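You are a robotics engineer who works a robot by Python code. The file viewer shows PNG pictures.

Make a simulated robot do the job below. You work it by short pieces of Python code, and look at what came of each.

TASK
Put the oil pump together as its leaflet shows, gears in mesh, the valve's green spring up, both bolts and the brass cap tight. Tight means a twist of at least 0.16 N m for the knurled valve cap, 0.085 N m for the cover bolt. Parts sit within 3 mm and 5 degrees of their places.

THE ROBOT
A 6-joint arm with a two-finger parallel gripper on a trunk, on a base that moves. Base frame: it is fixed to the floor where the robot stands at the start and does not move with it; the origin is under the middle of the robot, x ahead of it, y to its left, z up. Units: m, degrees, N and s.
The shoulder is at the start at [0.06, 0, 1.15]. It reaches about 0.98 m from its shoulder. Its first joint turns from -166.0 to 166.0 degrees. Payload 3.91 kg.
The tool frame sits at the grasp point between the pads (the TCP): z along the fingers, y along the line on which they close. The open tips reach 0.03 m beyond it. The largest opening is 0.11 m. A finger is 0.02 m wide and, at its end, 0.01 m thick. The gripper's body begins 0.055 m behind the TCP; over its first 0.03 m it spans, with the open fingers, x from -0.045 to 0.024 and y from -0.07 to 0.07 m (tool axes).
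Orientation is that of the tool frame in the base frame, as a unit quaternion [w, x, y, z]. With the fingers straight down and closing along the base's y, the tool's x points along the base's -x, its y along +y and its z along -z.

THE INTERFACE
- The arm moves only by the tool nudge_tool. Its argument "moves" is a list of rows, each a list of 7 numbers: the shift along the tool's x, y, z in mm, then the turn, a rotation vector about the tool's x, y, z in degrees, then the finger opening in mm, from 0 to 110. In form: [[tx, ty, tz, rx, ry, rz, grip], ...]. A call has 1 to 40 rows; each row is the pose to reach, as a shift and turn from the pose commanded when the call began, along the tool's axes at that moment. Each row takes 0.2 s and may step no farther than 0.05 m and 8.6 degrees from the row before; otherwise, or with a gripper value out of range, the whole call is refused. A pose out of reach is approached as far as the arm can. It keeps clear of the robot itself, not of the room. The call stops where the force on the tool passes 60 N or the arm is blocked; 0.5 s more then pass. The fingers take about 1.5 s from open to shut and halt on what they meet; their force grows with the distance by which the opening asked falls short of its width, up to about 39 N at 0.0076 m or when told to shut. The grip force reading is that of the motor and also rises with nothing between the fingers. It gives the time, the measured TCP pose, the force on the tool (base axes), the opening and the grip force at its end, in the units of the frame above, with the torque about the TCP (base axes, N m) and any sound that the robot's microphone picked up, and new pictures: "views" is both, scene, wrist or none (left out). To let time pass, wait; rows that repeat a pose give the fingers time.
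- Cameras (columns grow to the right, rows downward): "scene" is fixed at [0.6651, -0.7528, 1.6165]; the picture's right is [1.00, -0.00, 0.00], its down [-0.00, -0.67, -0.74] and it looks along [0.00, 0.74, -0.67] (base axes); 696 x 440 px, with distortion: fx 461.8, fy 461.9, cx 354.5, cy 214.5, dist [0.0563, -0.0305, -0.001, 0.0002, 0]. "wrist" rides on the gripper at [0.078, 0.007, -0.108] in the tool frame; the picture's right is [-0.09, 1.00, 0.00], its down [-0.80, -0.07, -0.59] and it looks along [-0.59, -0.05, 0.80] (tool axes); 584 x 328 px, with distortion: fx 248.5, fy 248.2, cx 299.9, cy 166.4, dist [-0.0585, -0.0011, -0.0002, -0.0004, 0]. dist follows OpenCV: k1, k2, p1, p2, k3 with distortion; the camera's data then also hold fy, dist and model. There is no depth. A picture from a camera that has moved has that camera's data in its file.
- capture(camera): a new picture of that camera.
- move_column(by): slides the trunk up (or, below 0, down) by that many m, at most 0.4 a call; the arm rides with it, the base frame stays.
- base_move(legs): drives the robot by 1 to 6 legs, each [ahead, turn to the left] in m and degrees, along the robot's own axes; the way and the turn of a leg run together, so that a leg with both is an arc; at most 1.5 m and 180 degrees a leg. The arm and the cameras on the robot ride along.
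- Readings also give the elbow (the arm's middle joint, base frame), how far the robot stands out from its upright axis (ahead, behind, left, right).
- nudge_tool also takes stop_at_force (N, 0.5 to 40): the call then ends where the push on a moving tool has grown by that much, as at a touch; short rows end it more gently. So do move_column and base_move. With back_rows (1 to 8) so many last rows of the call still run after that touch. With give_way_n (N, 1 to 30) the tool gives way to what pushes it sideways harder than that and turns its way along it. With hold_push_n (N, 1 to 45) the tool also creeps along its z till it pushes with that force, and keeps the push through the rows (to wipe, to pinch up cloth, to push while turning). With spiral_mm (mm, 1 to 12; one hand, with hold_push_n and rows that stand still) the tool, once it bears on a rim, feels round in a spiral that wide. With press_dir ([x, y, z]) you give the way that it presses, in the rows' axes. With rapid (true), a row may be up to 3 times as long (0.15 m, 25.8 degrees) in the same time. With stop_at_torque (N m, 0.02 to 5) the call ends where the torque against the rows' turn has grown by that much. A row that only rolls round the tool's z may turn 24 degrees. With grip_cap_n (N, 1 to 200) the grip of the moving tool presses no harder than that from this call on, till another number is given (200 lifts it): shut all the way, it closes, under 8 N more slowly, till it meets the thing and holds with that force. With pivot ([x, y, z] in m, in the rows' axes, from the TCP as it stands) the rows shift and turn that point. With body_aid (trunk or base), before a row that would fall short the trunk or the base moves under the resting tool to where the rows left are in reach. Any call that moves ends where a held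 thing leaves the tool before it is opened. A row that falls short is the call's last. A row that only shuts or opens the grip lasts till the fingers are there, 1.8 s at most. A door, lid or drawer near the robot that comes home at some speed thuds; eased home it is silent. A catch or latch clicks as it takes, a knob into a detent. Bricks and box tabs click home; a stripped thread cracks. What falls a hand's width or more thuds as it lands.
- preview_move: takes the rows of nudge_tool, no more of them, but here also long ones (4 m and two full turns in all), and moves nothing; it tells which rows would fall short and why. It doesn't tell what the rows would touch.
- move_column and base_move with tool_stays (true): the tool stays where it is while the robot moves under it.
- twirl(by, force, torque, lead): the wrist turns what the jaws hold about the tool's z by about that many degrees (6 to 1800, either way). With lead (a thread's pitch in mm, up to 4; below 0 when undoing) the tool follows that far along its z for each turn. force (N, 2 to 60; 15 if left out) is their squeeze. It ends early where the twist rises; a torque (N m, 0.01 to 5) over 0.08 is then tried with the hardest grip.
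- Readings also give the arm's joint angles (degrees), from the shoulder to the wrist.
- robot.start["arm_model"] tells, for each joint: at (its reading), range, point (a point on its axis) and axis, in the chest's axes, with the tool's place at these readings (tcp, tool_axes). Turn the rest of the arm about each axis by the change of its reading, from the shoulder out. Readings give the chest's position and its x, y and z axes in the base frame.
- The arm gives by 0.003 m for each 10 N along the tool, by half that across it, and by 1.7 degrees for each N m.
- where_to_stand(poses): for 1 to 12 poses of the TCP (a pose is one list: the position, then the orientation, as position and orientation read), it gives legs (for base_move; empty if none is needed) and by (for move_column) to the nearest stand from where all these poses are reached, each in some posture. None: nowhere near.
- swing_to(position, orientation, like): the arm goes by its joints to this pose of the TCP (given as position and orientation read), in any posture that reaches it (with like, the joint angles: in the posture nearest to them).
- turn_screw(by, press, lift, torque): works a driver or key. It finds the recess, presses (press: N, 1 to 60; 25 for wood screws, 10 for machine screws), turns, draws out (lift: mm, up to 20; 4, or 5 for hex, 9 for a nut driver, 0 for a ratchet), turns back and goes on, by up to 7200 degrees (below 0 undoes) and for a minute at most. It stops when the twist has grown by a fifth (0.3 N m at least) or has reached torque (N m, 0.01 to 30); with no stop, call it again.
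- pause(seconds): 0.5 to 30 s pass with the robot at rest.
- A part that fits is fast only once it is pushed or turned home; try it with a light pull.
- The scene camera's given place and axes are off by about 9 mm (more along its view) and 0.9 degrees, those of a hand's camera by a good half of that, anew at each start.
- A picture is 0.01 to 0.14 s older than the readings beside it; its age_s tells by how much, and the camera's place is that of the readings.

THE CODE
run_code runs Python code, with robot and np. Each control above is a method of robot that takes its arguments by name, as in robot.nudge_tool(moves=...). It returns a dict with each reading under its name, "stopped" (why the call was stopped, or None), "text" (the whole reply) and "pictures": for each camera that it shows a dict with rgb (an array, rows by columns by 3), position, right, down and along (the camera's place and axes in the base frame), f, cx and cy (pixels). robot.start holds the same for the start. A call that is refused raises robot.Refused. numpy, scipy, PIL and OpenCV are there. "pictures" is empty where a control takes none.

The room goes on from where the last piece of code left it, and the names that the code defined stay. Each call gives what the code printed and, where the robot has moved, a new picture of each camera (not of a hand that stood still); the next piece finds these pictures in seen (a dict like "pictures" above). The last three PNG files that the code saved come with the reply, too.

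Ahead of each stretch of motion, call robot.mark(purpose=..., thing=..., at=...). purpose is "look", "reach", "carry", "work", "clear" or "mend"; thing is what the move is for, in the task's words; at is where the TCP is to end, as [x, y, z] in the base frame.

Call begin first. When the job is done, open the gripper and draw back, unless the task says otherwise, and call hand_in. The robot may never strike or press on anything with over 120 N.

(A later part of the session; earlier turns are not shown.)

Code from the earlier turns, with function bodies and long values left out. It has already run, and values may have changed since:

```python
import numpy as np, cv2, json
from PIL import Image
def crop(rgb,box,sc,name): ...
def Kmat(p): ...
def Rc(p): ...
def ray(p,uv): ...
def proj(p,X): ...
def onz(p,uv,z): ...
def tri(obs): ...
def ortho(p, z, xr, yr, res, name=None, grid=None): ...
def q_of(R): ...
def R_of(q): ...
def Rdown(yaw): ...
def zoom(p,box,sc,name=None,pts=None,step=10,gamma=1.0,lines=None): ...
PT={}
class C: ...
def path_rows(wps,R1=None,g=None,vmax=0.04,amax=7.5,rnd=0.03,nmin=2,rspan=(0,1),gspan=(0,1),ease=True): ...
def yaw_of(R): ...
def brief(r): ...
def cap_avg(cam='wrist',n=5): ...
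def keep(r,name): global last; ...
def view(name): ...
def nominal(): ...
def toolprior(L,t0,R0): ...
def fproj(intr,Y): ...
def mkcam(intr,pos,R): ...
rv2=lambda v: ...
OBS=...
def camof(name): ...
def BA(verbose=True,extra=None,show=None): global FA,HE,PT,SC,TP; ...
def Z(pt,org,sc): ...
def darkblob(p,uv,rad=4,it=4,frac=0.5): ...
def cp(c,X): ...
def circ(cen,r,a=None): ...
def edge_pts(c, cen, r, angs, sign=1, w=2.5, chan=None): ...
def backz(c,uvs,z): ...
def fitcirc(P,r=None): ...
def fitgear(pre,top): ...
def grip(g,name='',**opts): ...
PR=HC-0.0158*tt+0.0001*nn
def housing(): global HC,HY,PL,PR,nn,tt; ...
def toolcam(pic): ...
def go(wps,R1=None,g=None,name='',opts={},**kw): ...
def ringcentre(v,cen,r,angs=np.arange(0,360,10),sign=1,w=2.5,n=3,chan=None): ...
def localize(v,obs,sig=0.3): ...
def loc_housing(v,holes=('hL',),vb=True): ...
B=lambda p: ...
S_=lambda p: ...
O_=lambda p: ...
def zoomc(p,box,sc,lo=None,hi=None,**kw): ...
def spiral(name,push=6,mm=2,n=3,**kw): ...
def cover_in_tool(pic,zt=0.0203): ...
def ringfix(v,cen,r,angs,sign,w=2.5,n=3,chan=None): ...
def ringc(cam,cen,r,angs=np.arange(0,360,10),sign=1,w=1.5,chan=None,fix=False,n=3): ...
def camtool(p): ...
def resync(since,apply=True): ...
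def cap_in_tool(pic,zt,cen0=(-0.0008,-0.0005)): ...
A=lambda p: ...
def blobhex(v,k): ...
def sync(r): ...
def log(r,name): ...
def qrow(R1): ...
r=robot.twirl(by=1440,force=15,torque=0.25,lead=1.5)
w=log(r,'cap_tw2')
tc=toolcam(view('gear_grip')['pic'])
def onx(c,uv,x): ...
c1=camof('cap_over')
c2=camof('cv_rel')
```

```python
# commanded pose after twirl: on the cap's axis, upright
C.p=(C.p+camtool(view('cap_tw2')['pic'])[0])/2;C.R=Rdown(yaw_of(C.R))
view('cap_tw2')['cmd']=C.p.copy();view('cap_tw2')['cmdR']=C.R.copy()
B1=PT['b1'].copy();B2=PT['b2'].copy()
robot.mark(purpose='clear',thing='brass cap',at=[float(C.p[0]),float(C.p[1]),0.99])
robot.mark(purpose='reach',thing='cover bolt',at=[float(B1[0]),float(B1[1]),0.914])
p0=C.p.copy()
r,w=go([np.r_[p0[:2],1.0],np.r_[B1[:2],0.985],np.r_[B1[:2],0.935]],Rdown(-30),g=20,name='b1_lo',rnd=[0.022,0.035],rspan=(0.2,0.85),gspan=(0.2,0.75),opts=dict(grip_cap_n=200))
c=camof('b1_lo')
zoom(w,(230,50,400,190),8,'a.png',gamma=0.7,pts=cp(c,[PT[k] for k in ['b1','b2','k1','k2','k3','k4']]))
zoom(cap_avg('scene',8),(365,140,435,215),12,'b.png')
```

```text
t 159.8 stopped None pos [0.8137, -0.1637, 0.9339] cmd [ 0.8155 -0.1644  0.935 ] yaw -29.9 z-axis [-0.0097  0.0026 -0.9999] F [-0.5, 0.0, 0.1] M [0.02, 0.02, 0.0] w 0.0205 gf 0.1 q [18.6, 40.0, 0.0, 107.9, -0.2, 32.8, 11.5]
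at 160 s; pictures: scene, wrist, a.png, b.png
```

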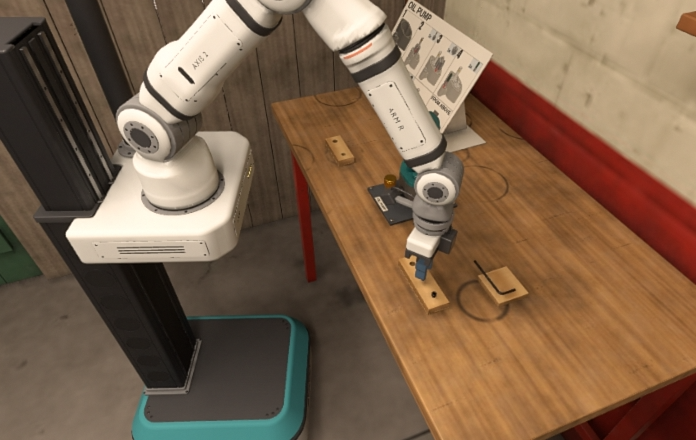

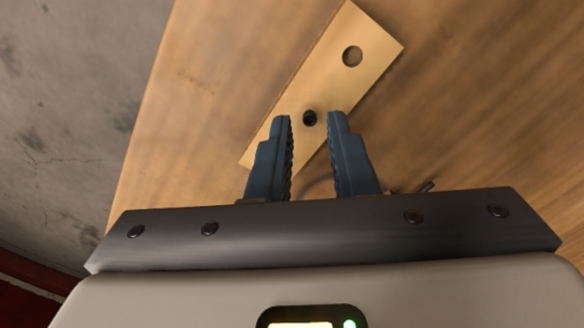

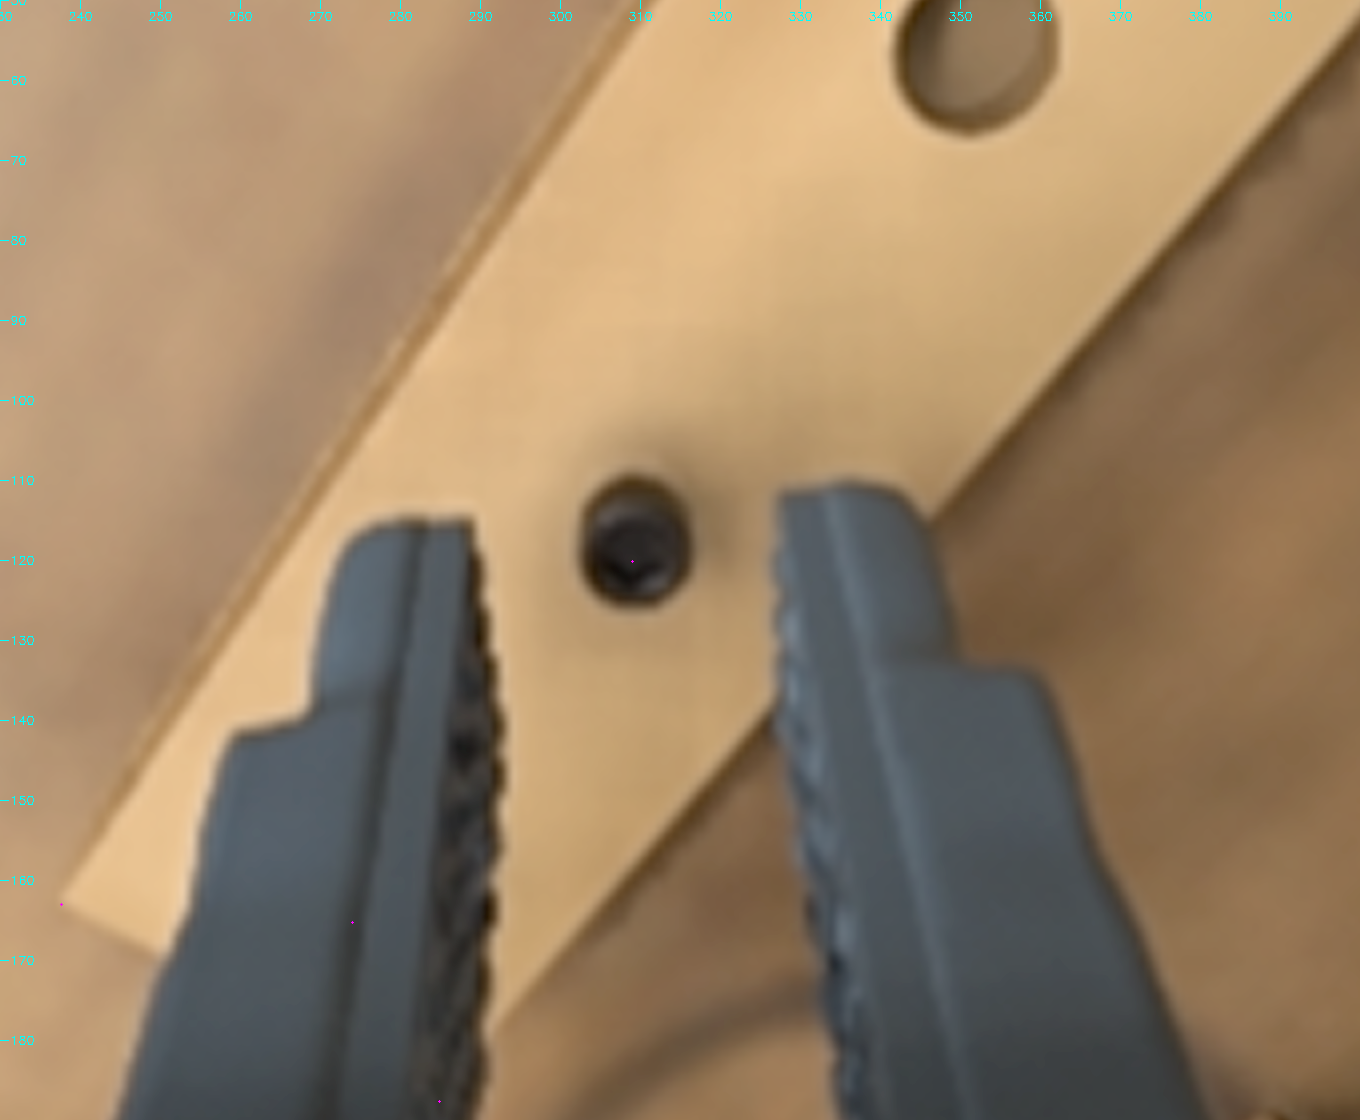

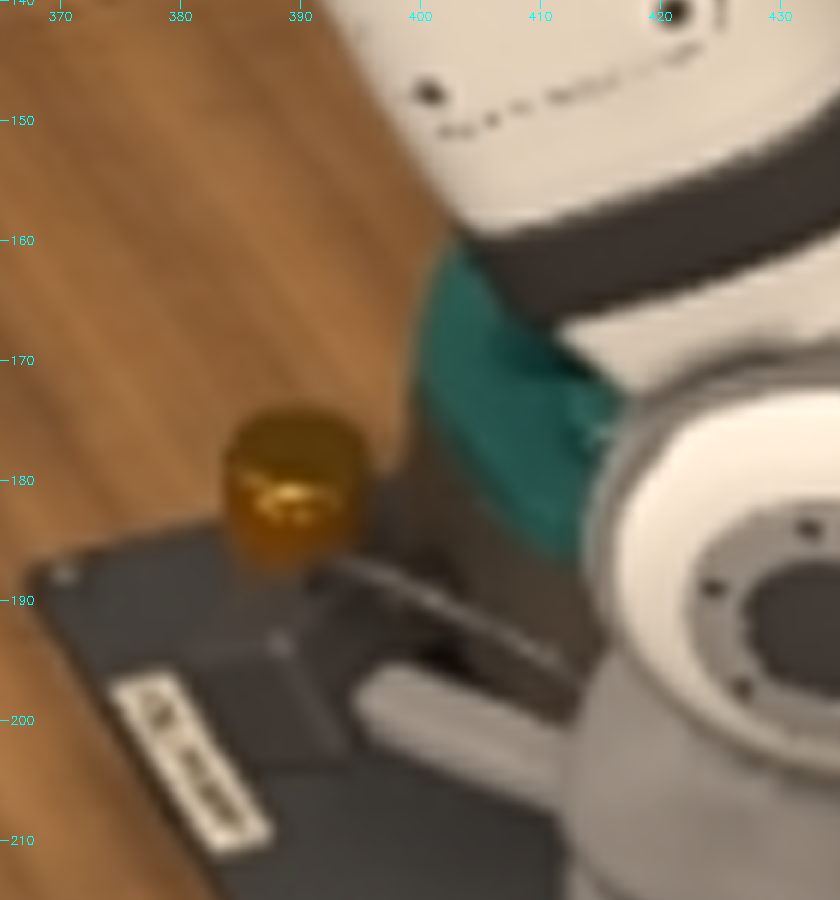

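```python
resync('cap_tw2')
v='b1_lo';c=camof(v)
o=ringc(c,B1,0.0045,-30+np.arange(-80,81,10),sign=1,w=2);print(o)
OBS['b1'][v]=(309.4,119.9);OBS['k3'][v]=(237.4,162.7)
BA(verbose=False);B1=PT['b1'].copy();B2=PT['b2'].copy();print(B1,B2,PT['k3'])
c=camof(v);print('tp-cmd',c['tp']-C.p,'bolt in tool',c['tR'].T@(B1-c['tp']))
p=np.r_[B1[:2],B1[2]-0.0065+0.0286]-0.6*(c['tp']-C.p)
r,w=go([np.r_[p[:2],0.928],p],Rdown(-30),g=15,name='b1_at',vmax=0.008,rspan=(0,0.4),opts=dict(stop_at_force=4))
c=camof('b1_at');print('bolt in tool',c['tR'].T@(B1-c['tp']),onz(toolcam(w),darkblob(w,cp(c,B1),9),(c['tR'].T@(B1-c['tp']))[2]+0.002))
zoom(w,(270,90,350,160),10,'a.png',gamma=0.7,pts=cp(c,[B1]))
```

```text
offset mm [-0.786   0.4486 -1.2699] rot deg [ 0.1762  0.574  -0.0318] rms 0.3720839824231564
(array([ 0.8154, -0.164 ,  0.8912]), np.float64(0.004684646709142156), np.float64(4.404486614038696e-05), 17)
[ 0.8155 -0.1643  0.8914] [ 0.8307 -0.2061  0.8916] [ 0.8177 -0.2341  0.8812]
tp-cmd [-0.0003  0.0003 -0.0001] bolt in tool [-0.0017  0.0002  0.0423]
t 161.4 stopped None pos [0.8147, -0.1637, 0.916] cmd [ 0.8157 -0.1644  0.9135] yaw -30.0 z-axis [ 0.0024  0.0014 -1.    ] F [0.9, 1.2, 0.7] M [0.0, -0.04, 0.03] w 0.0152 gf 0.0 q [18.6, 42.0, 0.0, 108.0, 0.2, 29.9, 11.3] 
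bolt in tool [-0.001   0.0002  0.0243] [-0.0015 -0.0008  0.0263]
at 161 s; pictures: scene, wrist, a.png
```

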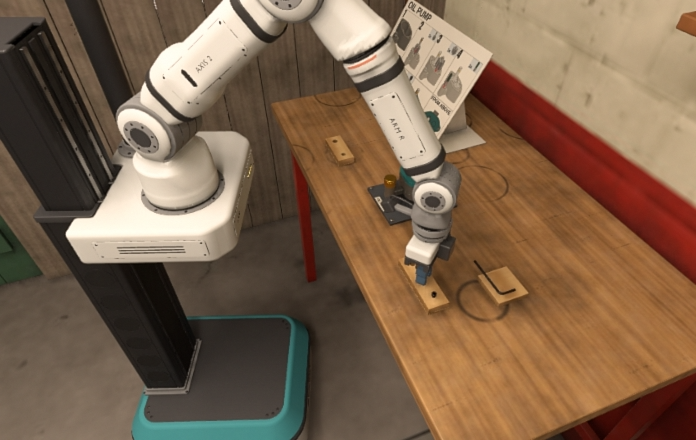

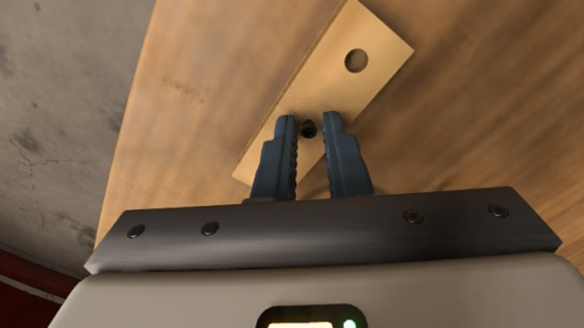

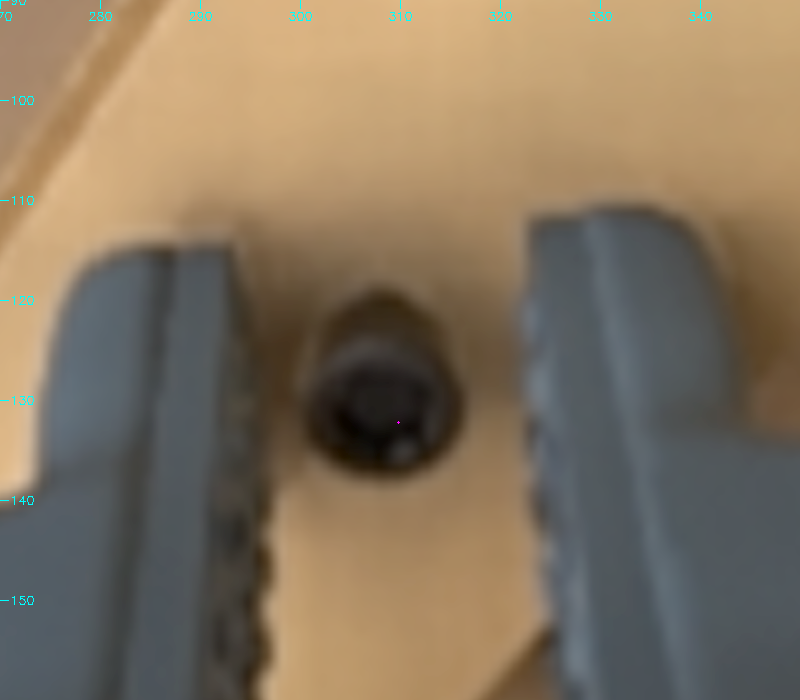

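```python
r=robot.nudge_tool(moves=[[0,-0.6,1.8,0,0,0,15],[0,-0.6,1.8,0,0,0,15],[0,-0.6,1.8,0,0,0,0]])
C.p=C.p+C.R@[0,-0.0006,0.0018];C.g=0;brief(r);w=log(r,'b1_grip')
c=camof('b1_grip');print('bolt in tool',c['tR'].T@(B1-c['tp']),'tp-cmd',c['tp']-C.p)
zoom(w,(270,90,350,160),10,'a.png',gamma=0.7,pts=cp(c,[B1]))
```

```text
t 162.4 stopped None pos [0.8155, -0.1654, 0.9128] cmd [ 0.8154 -0.165   0.9117] yaw -30.0 z-axis [ 0.0024  0.0014 -1.    ] F [0.8, -0.1, 0.4] M [0.05, -0.02, 0.01] w 0.0083 gf 38.9 q [18.8, 42.4, 0.0, 107.8, 0.2, 29.7, 11.2] 
bolt in tool [0.0012 0.0007 0.0211] tp-cmd [ 0.0008 -0.0005  0.0007]
at 162 s; pictures: scene, wrist, a.png
```

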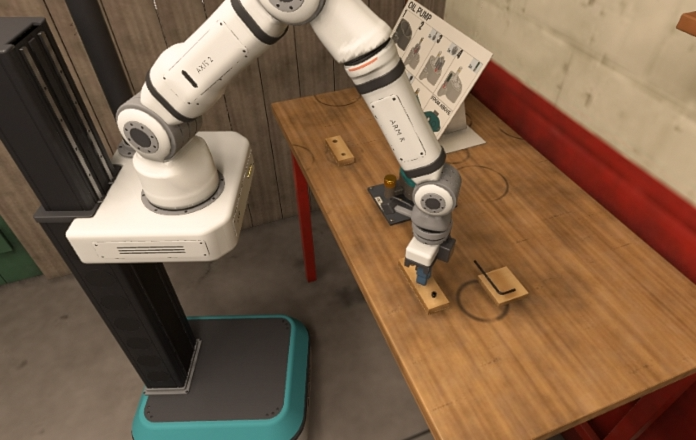

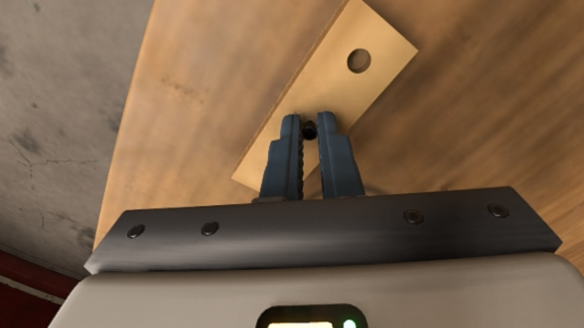

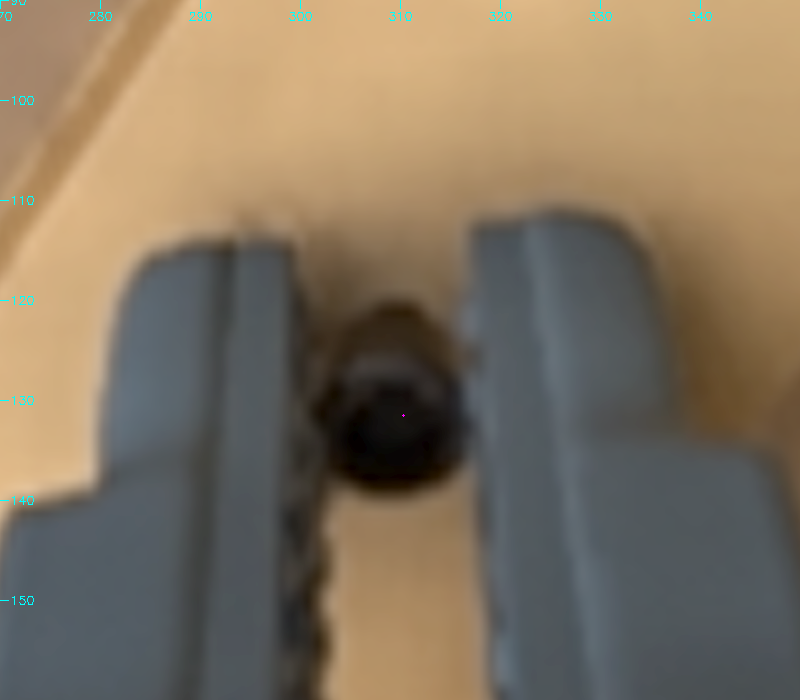

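```python
housing();HL=PT['hL'].copy();HR=PT['hR'].copy();ZC=0.9398
robot.mark(purpose='carry',thing='cover bolt',at=[float(HL[0]),float(HL[1]),0.972])
p0=C.p.copy()
r,w=go([np.r_[p0[:2],1.0],np.r_[HL[0],0.05,1.045],np.r_[HL[:2],1.045],np.r_[HL[:2],0.997]],Rdown(-32),name='b1_over',rnd=[0.055,0.05,0.022])
c=camof('b1_over')
zoom(w,(270,70,350,160),10,'a.png',gamma=0.6,pts=cp(c,circ(np.r_[HL[:2],ZC],0.0033,np.arange(0,360,20))))
zoom(cap_avg('scene',8),(380,125,440,195),14,'b.png',gamma=0.7)
```

```text
housing [0.8218 0.1049 0.93  ] 20.31984492109747 0.08950547772259687
t 165.6 stopped None pos [0.8058, 0.1479, 0.9979] cmd [0.8063 0.1468 0.997 ] yaw -32.3 z-axis [ 0.0027 -0.005  -1.    ] F [0.4, 0.6, -0.3] M [0.0, -0.02, 0.0] w 0.0083 gf 39.0 q [-17.2, 31.6, 0.0, 110.3, -0.3, 38.0, 49.7]
at 166 s; pictures: scene, wrist, a.png, b.png
```

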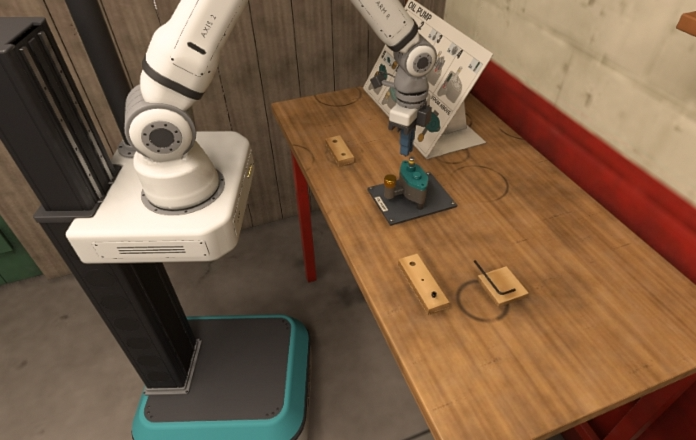

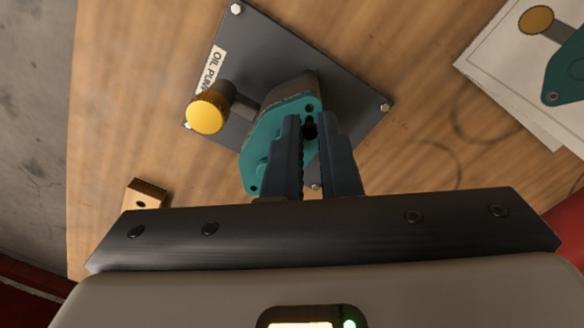

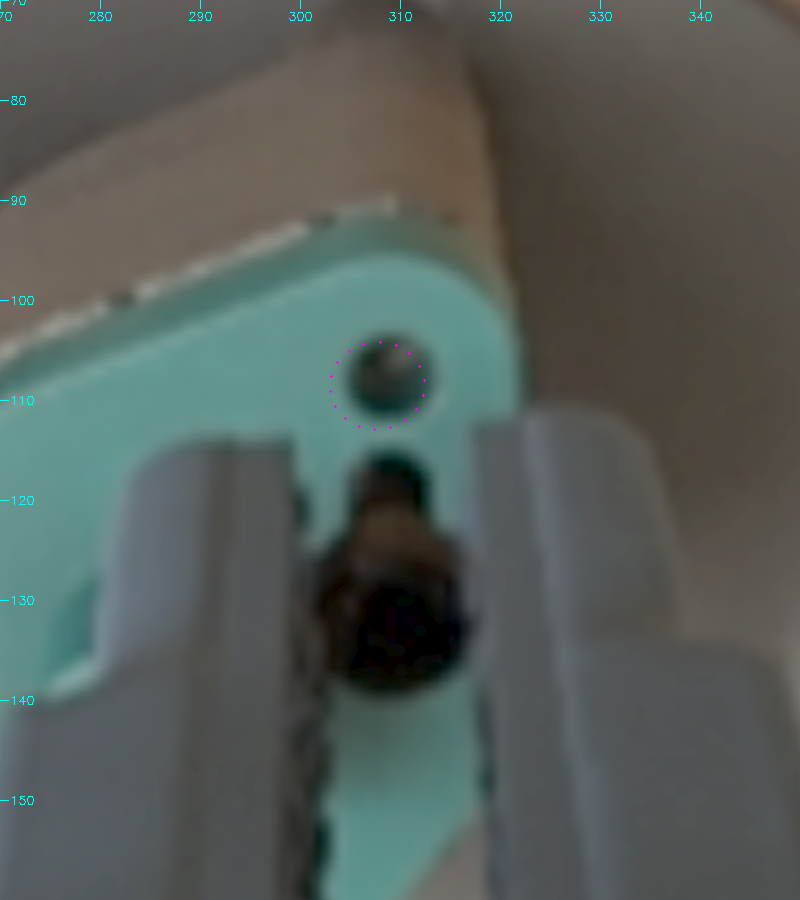

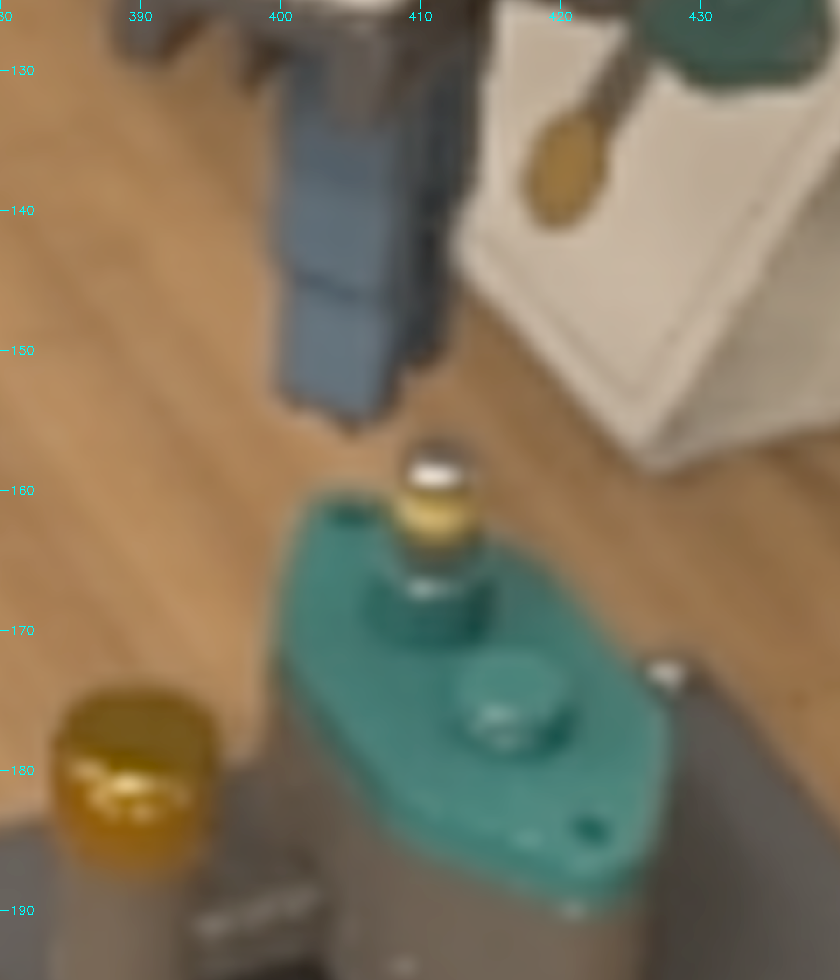

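```python
v='b1_over';w=cap_avg(n=12);view(v)['pic']['rgb']=w['rgb'];c=camof(v);tc=toolcam(w)
ims=[]
for k in ['FL','BL','BR','lab1','lab2','FR']:
    u=cp(c,PT[k]);x0,y0=int(u[0])-12,int(u[1])-12
    ims.append(zoom(w,(x0,y0,x0+24,y0+24),12,step=5,pts=[u],gamma=0.8));print(k,u)
Image.fromarray(np.hstack(ims)).save('a.png')
o=ringc(c,onz(c,(309,107.3),ZC),0.0032,chan=[0,0.6,0.4]);print('cover hole',o,'hL',HL,'in tool',c['tR'].T@(o[0]-c['tp']))
o2=ringc(c,onz(c,darkblob(w,cp(c,PT['cR']),6),ZC),0.0032,chan=[0,0.6,0.4]);print('cover hole R',o2,HR)
for zt in (0.038,0.040,0.042): print(zt,ringc(tc,np.r_[onz(tc,(309,115),zt)[:2]-[0.0025,0],zt],0.0025,np.arange(-70,71,10),sign=1,w=1.5,fix=True))
print('head',ringc(tc,[0.0002,0,0.0215],0.0044,180+np.arange(-50,51,10),sign=1,w=2,fix=True))
zoomc(w,(290,85,330,125),20,lo=5,hi=110,name='b.png',step=5)
```

```text
FL [235.0782   9.642 ]
BL [384.4782 108.407 ]
BR [314.4124 187.3008]
lab1 [213.5476  43.7127]
lab2 [226.6096  52.7242]
FR [188.8252 125.5323]
cover hole (array([0.8064, 0.148 , 0.9398]), np.float64(0.003210118182588671), np.float64(7.682535831140821e-05), 36) hL [0.8063 0.1468 0.93  ] in tool [0.     0.0005 0.0579]
cover hole R (array([0.837 , 0.0637, 0.9398]), np.float64(0.003016352724332194), np.float64(8.301289166706883e-05), 36) [0.8374 0.0629 0.9301]
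0.038 (array([0.0014, 0.0001, 0.038 ]), 0.0025, np.float64(0.00010178735188078205), 15)
0.04 (array([0.0005, 0.0001, 0.04  ]), 0.0025, np.float64(0.0001100806974121455), 15)
0.042 (array([-0.0005,  0.    ,  0.042 ]), 0.0025, np.float64(0.000121594266652338), 15)
head (array([-0.0002, -0.    ,  0.0215]), 0.0044, np.float64(8.533908426384775e-05), 11)
at 166 s; pictures: a.png, b.png
```

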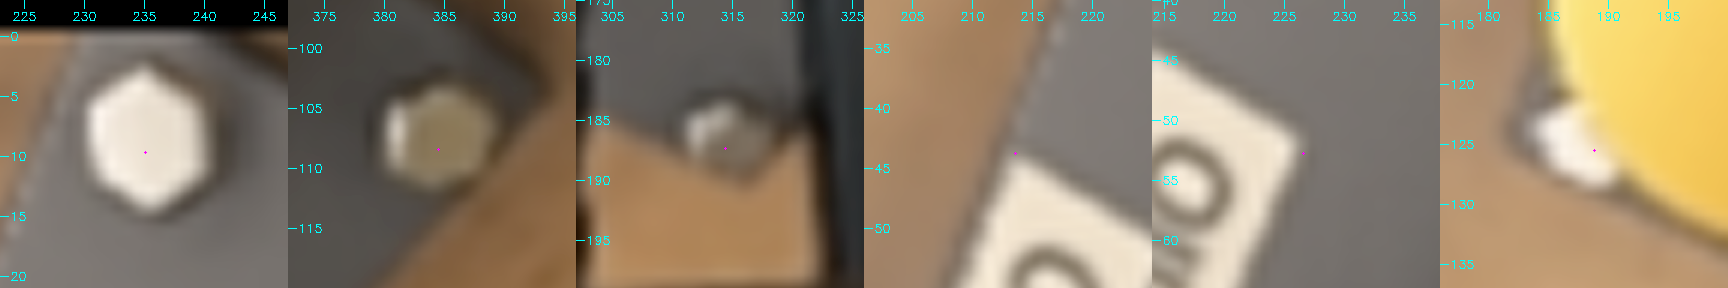

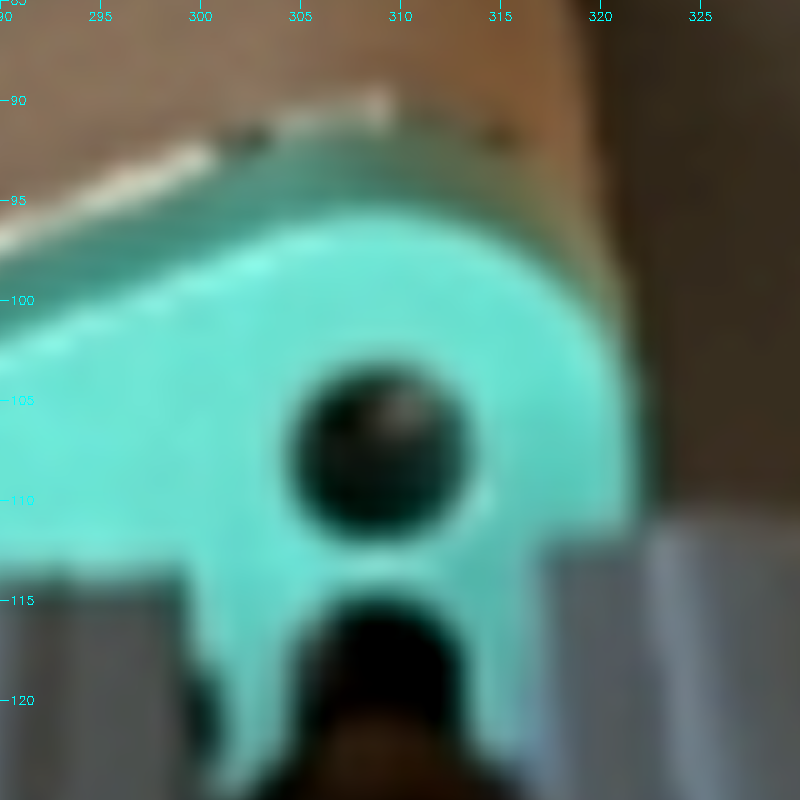

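```python
def hole_in_tool(w,name,P,r_=0.0032,angs=None):
    c=camof(name);zt=(c['tR'].T@(np.r_[P[:2],ZC]-c['tp']));tc=toolcam(w)
    angs=np.arange(-100,101,10) if angs is None else angs
    return ringc(tc,zt,r_,angs,sign=1,w=2.5,chan=[0,0.6,0.4],fix=True)
r,w=go([C.p+[0,0,-0.0135]],name='b1_over2',vmax=0.005)
print(hole_in_tool(w,'b1_over2',HL+[0,0.0007,0]))
zoomc(w,(290,95,330,135),20,lo=5,hi=110,name='b.png',step=5)
```

```text
t 166.7 stopped None pos [0.8061, 0.1483, 0.9838] cmd [0.8063 0.1468 0.9835] yaw -32.3 z-axis [ 0.0027 -0.005  -1.    ] F [0.1, 1.0, -0.6] M [0.02, 0.02, -0.01] w 0.0083 gf 39.4 q [-17.2, 33.1, 0.0, 110.5, -0.4, 36.4, 49.7] 
(array([ 0.0003, -0.0002,  0.0443]), 0.0032, np.float64(0.00011187929779722545), 21)
at 167 s; pictures: scene, wrist, b.png
```

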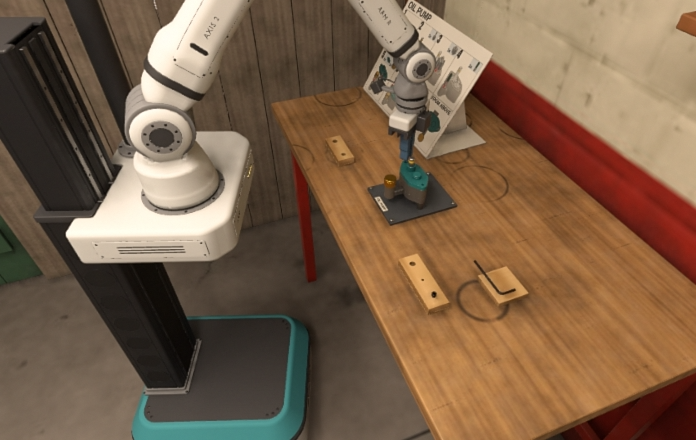

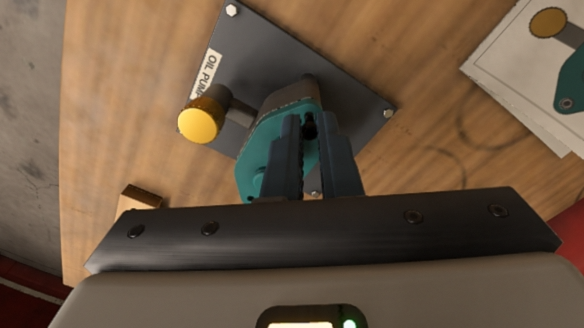

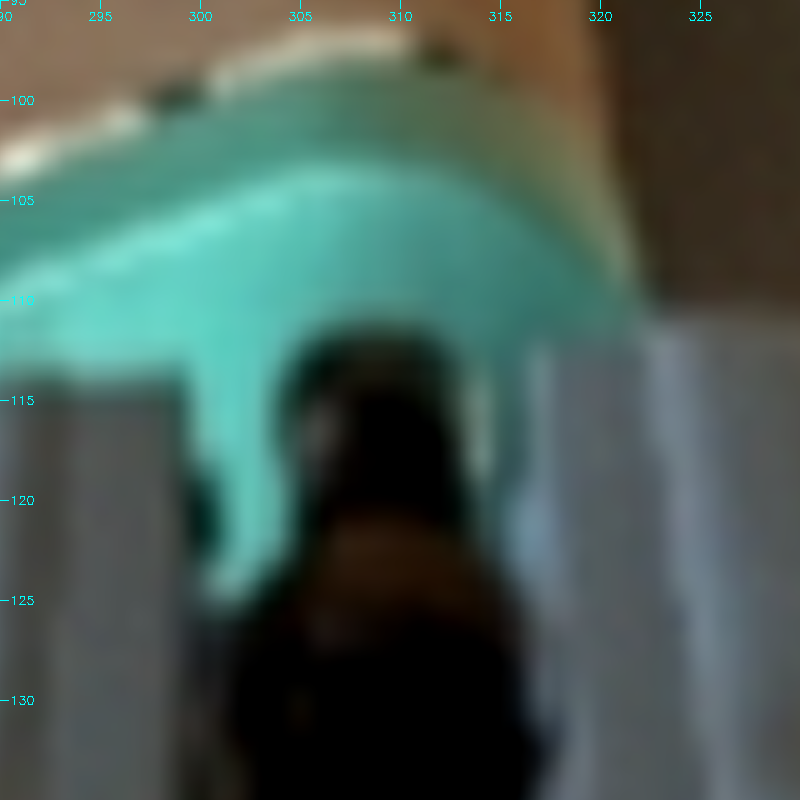

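```python
p=C.p+C.R@[0,-0.0004,0]
r,w=go([p-[0,0,0.002],p-[0,0,0.0152]],name='b1_in',vmax=0.0025,ease=False,opts=dict(stop_at_force=3))
zoomc(w,(285,95,335,145),16,lo=5,hi=110,name='b.png',step=5)
```

```text
t 168.8 stopped stopped in row 7: the force on the tool changed by as much as was asked; the commanded pose now lies on the row's line, as far along as the tool got pos [0.8053, 0.1465, 0.9718] cmd [0.8061 0.1465 0.9718] yaw -32.2 z-axis [ 0.0093  0.0035 -1.    ] F [-0.6, 1.6, 0.1] M [0.02, 0.02, 0.02] w 0.0083 gf 39.1 q [-17.1, 34.4, 0.0, 110.9, -0.1, 34.3, 49.4]
at 169 s; pictures: scene, wrist, b.png
```

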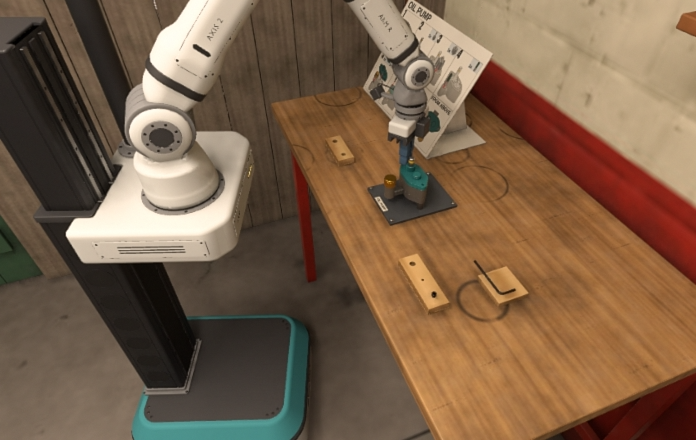

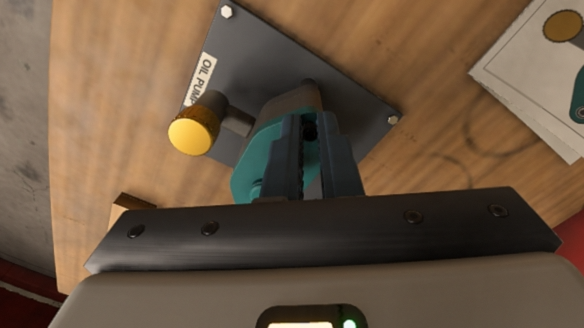

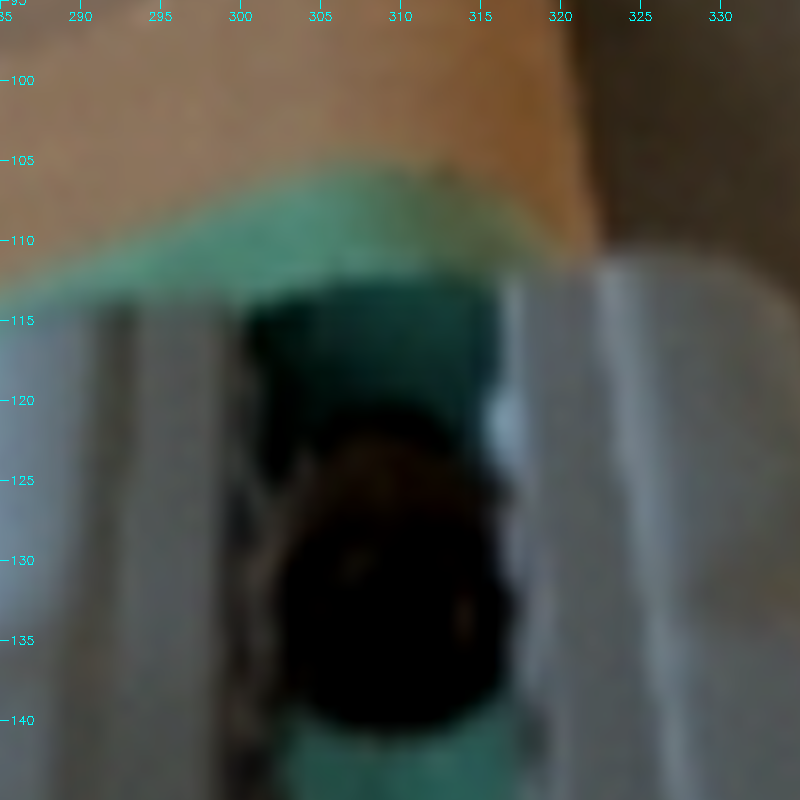

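```python
w=cap_avg(n=14)
ims=[zoomc(q,(292,108,328,148),16,lo=0,hi=70,step=5,gamma=0.8) for q in (view('b1_over')['pic'],view('b1_over2')['pic'],w)]
Image.fromarray(np.hstack(ims)).save('a.png')
c=camof('b1_in');print(c['tp'],c['tR'][:,2])
obs=[]
for k,uv in [('FL',(226.3,12)),('BL',(393.5,120))]: print(k,cp(c,PT[k]))
ims=[]
for k in ['FL','BL','lab1','lab2']:
    u=cp(c,PT[k]);x0,y0=int(u[0])-12,int(u[1])-12
    ims.append(zoom(w,(x0,y0,x0+24,y0+24),12,step=5,pts=[u],gamma=0.8))
Image.fromarray(np.hstack(ims)).save('b.png')
```

```text
[0.8061 0.1472 0.9711] [ 0.0079  0.003  -1.    ]
FL [225.8085  11.975 ]
BL [391.4304 119.8719]
at 169 s; pictures: a.png, b.png
```

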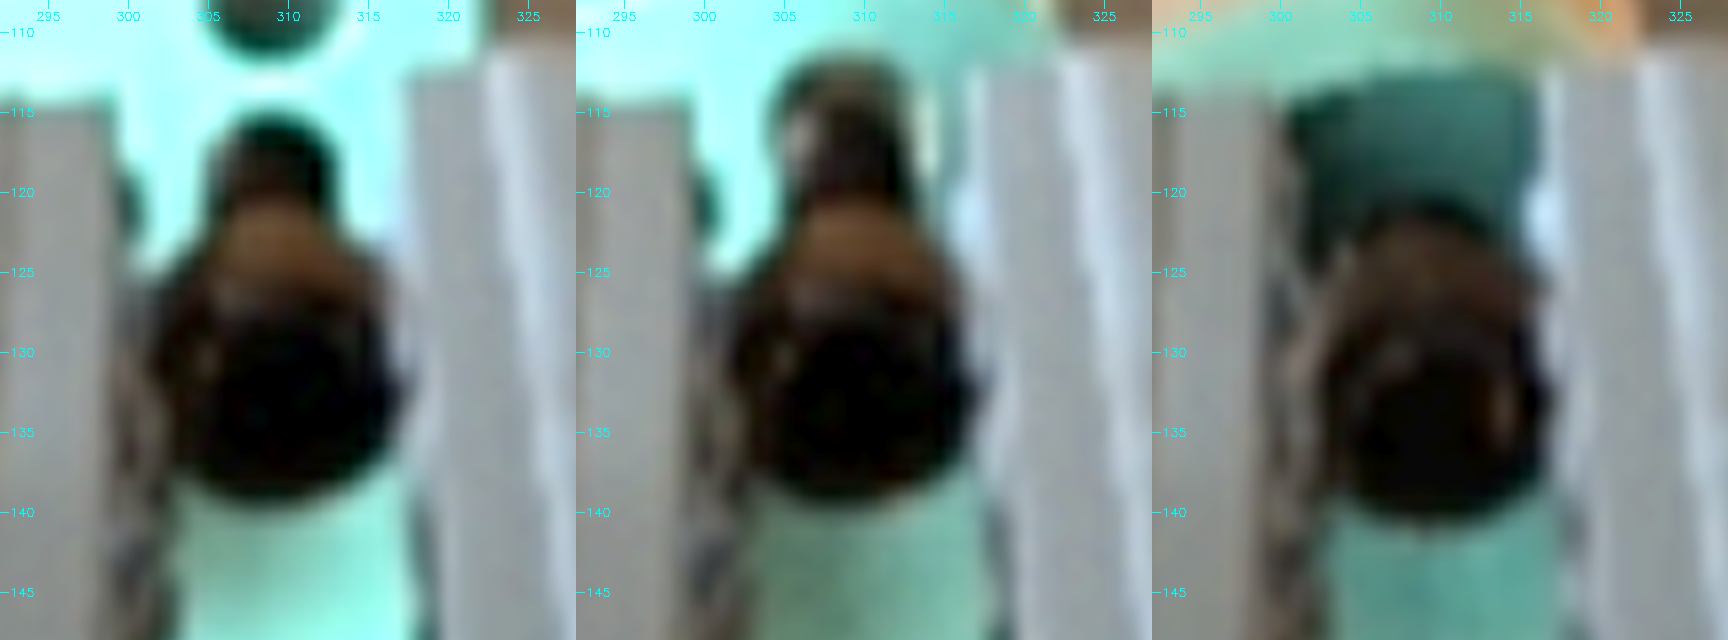

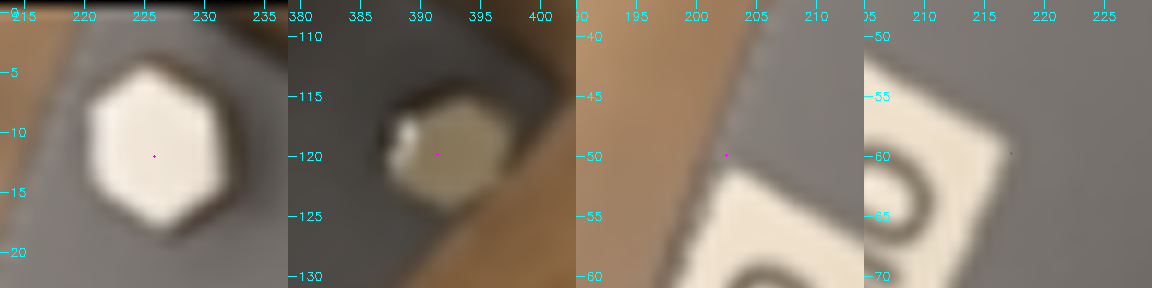

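```python
robot.mark(purpose='work',thing='cover bolt',at=[float(HL[0]),float(HL[1]),0.970])
angs=[0,0,5,16,31,46,61,72,78,78]
r=robot.nudge_tool(moves=[[0,0,0,0,0,a,0] for a in angs],hold_push_n=4,stop_at_torque=0.08)
print(r['text']);C.p[2]=r['position'][2];C.R=C.R@rv2([0,0,np.radians(78)]);w=log(r,'b1_t1');brief(r)
zoomc(w,(280,90,340,160),12,lo=0,hi=100,step=5,gamma=0.8,name='a.png')
```

```text
time: 171.2
position: [0.8072, 0.1475, 0.9693]
orientation: [0.002, 0.82, 0.573, 0.001]
force: [0.9, 2.2, 5.1]
moment: [0.05, -0.04, -0.02]
gripper_width: 0.0083
grip_force: 39.3
joint angles: [-17.1, 34.7, 0.0, 110.7, -0.2, 34.4, 127.4]
elbow: [0.5739, 0.0739, 1.4576]
joints allow a turn about the tool's z of: [40.0, -300.0]
trunk travel left (down, up): [-0.575, 0.035]
robot x, y, heading: [0.2655, 0.0008, 0.1]
stands out: [0.599, 0.26, 0.263, 0.263]
chest position: [0.2676, -0.0001, 1.1496]
chest axes: [[1.0, 0.0003, 0.0], [-0.0003, 1.0, -0.0003], [0.0, 0.0003, 1.0]]
t 171.2 stopped None pos [0.8072, 0.1475, 0.9693] cmd [0.8061 0.1465 0.9693] yaw -110.1 z-axis [ 0.0039 -0.0021 -1.    ] F [0.9, 2.2, 5.1] M [0.05, -0.04, -0.02] w 0.0083 gf 39.3 q [-17.1, 34.7, 0.0, 110.7, -0.2, 34.4, 127.4]
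at 171 s; pictures: scene, wrist, a.png
```

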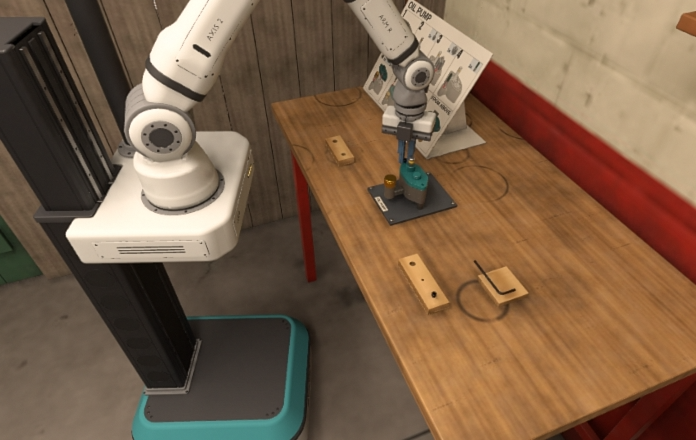

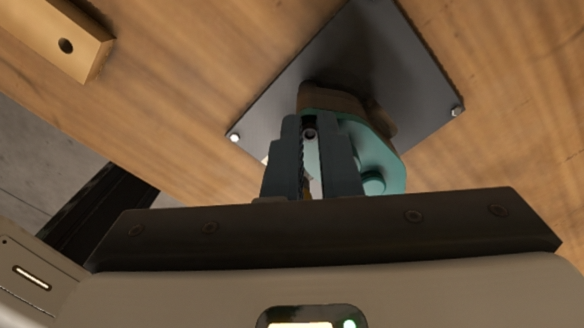

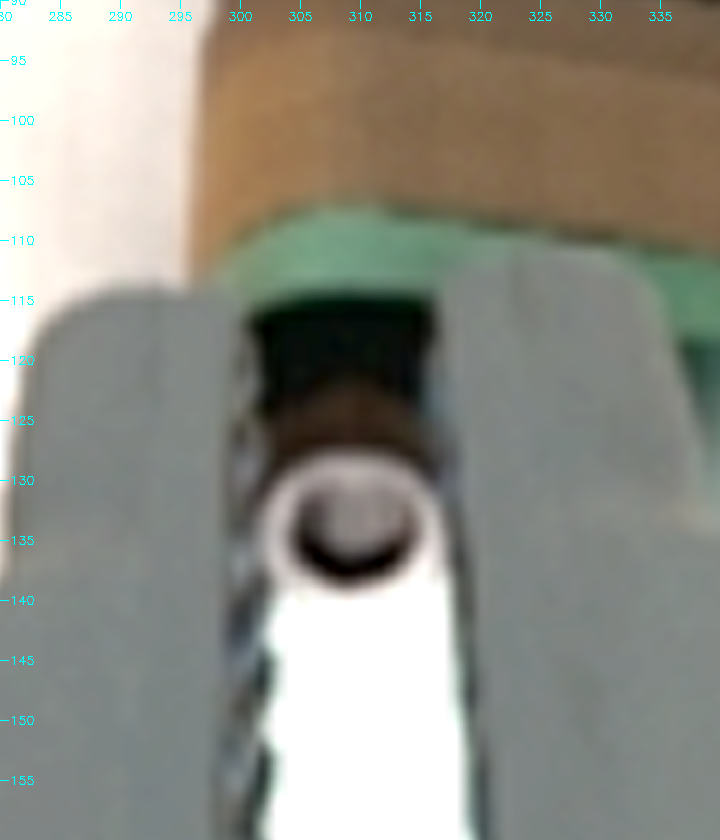

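```python
rows=[[0,0,-1.3,0,0,0,0],[0,0,-1.3,0,0,0,13]]+[[0,0,-2.8,0,0,0,13]]+[[0,0,-2.8,0,0,a,13] for a in (-14,-38,-62,-78)]
r=robot.nudge_tool(moves=rows);C.g=13;C.R=C.R@rv2([0,0,np.radians(-78)]);C.p[2]=r['position'][2];brief(r);w=log(r,'b1_b1')
zoomc(w,(280,90,340,160),12,lo=0,hi=100,step=5,gamma=0.8,name='a.png')
c=camof('b1_b1');print(c['tp'])
zoom(cap_avg('scene',8),(380,125,440,195),14,'b.png',gamma=0.7)
```

```text
t 173.6 stopped None pos [0.806, 0.1466, 0.9707] cmd [0.8061 0.1465 0.9707] yaw -31.9 z-axis [ 0.0025  0.0014 -1.    ] F [-0.3, -0.3, -0.2] M [-0.02, 0.02, -0.02] w 0.0134 gf 0.0 q [-17.0, 34.5, 0.0, 110.9, 0.2, 34.4, 48.8] 
[0.8058 0.1469 0.9703]
at 174 s; pictures: scene, wrist, a.png, b.png
```

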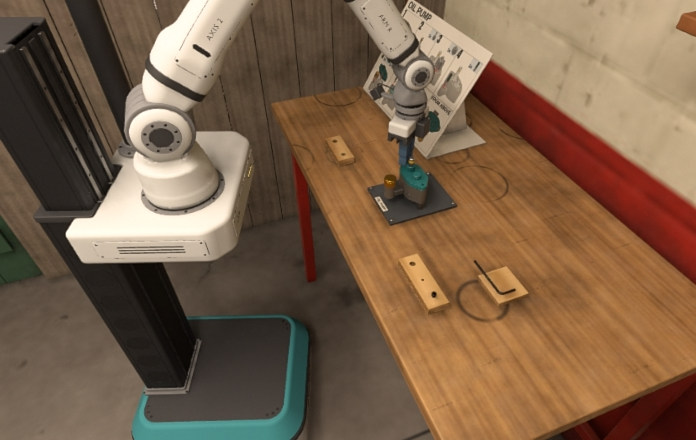

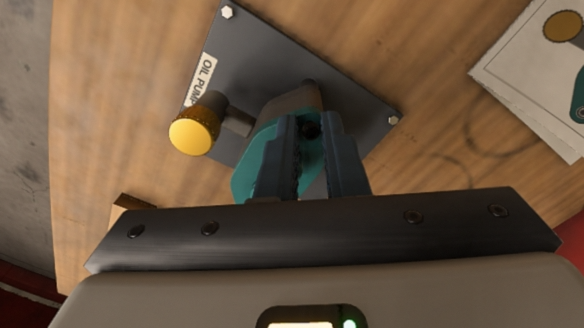

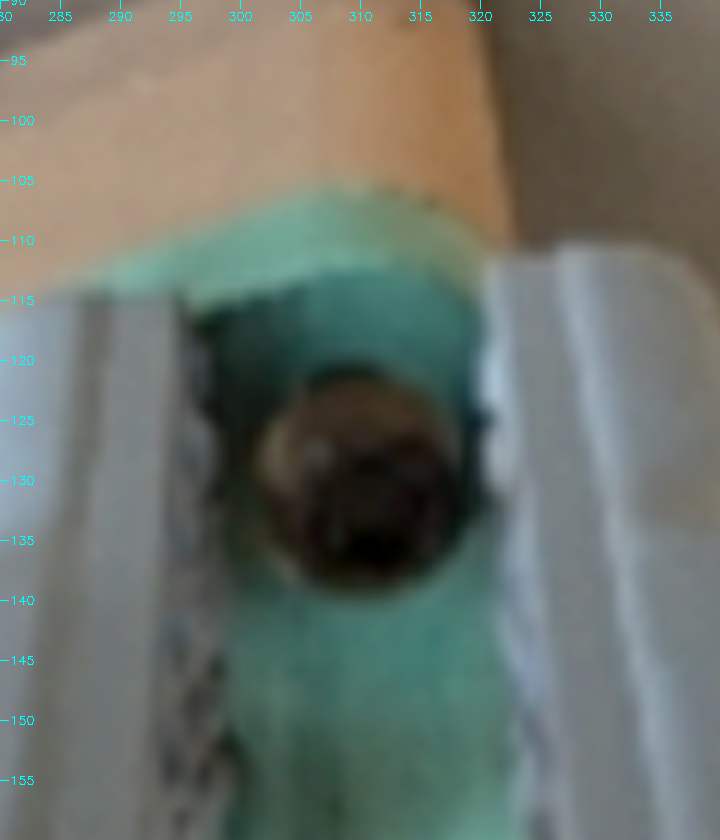

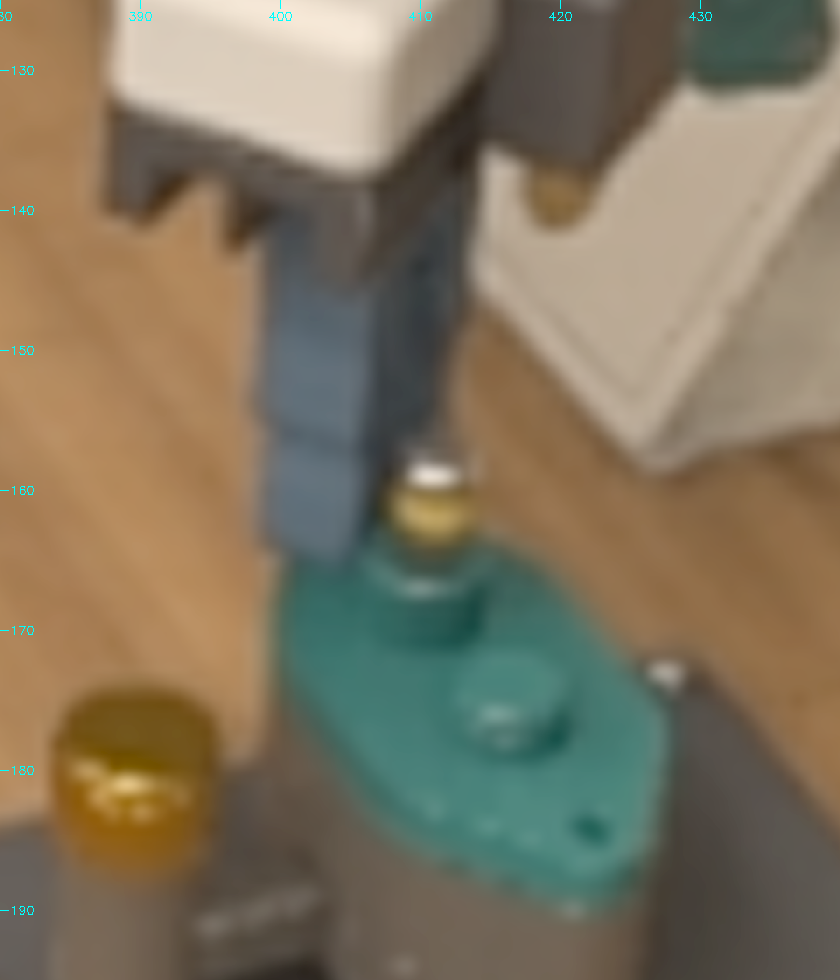

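```python
def strokes(n,span=78,shut=4.5,op=13,first_shut=True,end='back',dz=0.0,sh=(0,0),steps=None):
    steps=[20/78,44/78,68/78,1] if steps is None else steps
    rows=[]
    for i in range(n):
        z0,z1=dz*i,dz*(i+1)
        if i or first_shut: rows.append([sh[0],sh[1],z0,0,0,0,shut])
        rows+=[[sh[0],sh[1],z0,0,0,span*s,shut] for s in steps]
        if i==n-1 and end=='shut': break
        rows.append([sh[0],sh[1],z0,0,0,span,op])
        if i==n-1 and end=='open': break
        rows+=[[sh[0],sh[1],z0+(z1-z0)*s*0,0,0,span*(1-s),op] for s in steps]
    return [[float(x) for x in r_] for r_ in rows]
rows=strokes(4,end='shut');print(len(rows))
r=robot.nudge_tool(moves=rows,hold_push_n=3)
print(r['text']);C.R=C.R@rv2([0,0,np.radians(78)]);C.g=4.5;C.p[2]=r['position'][2];w=log(r,'b1_t2')
zoomc(w,(280,90,340,160),12,lo=0,hi=100,step=5,gamma=0.8,name='a.png')
```

```text
35
time: 185.5
position: [0.806, 0.1467, 0.9705]
orientation: [0.002, 0.82, 0.573, 0.002]
force: [2.8, -0.2, 2.1]
moment: [-0.01, -0.04, -0.01]
gripper_width: 0.0087
grip_force: 26.2
joint angles: [-17.1, 34.5, 0.0, 110.9, -0.1, 34.4, 127.3]
elbow: [0.5705, 0.075, 1.4564]
joints allow a turn about the tool's z of: [40.0, -300.0]
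trunk travel left (down, up): [-0.575, 0.035]
robot x, y, heading: [0.2655, 0.0008, 0.1]
stands out: [0.599, 0.26, 0.263, 0.263]
chest position: [0.2678, -0.0004, 1.1496]
chest axes: [[1.0, 0.0002, -0.0002], [-0.0002, 1.0, 0.0], [0.0002, 0.0, 1.0]]
at 185 s; pictures: scene, wrist, a.png
```

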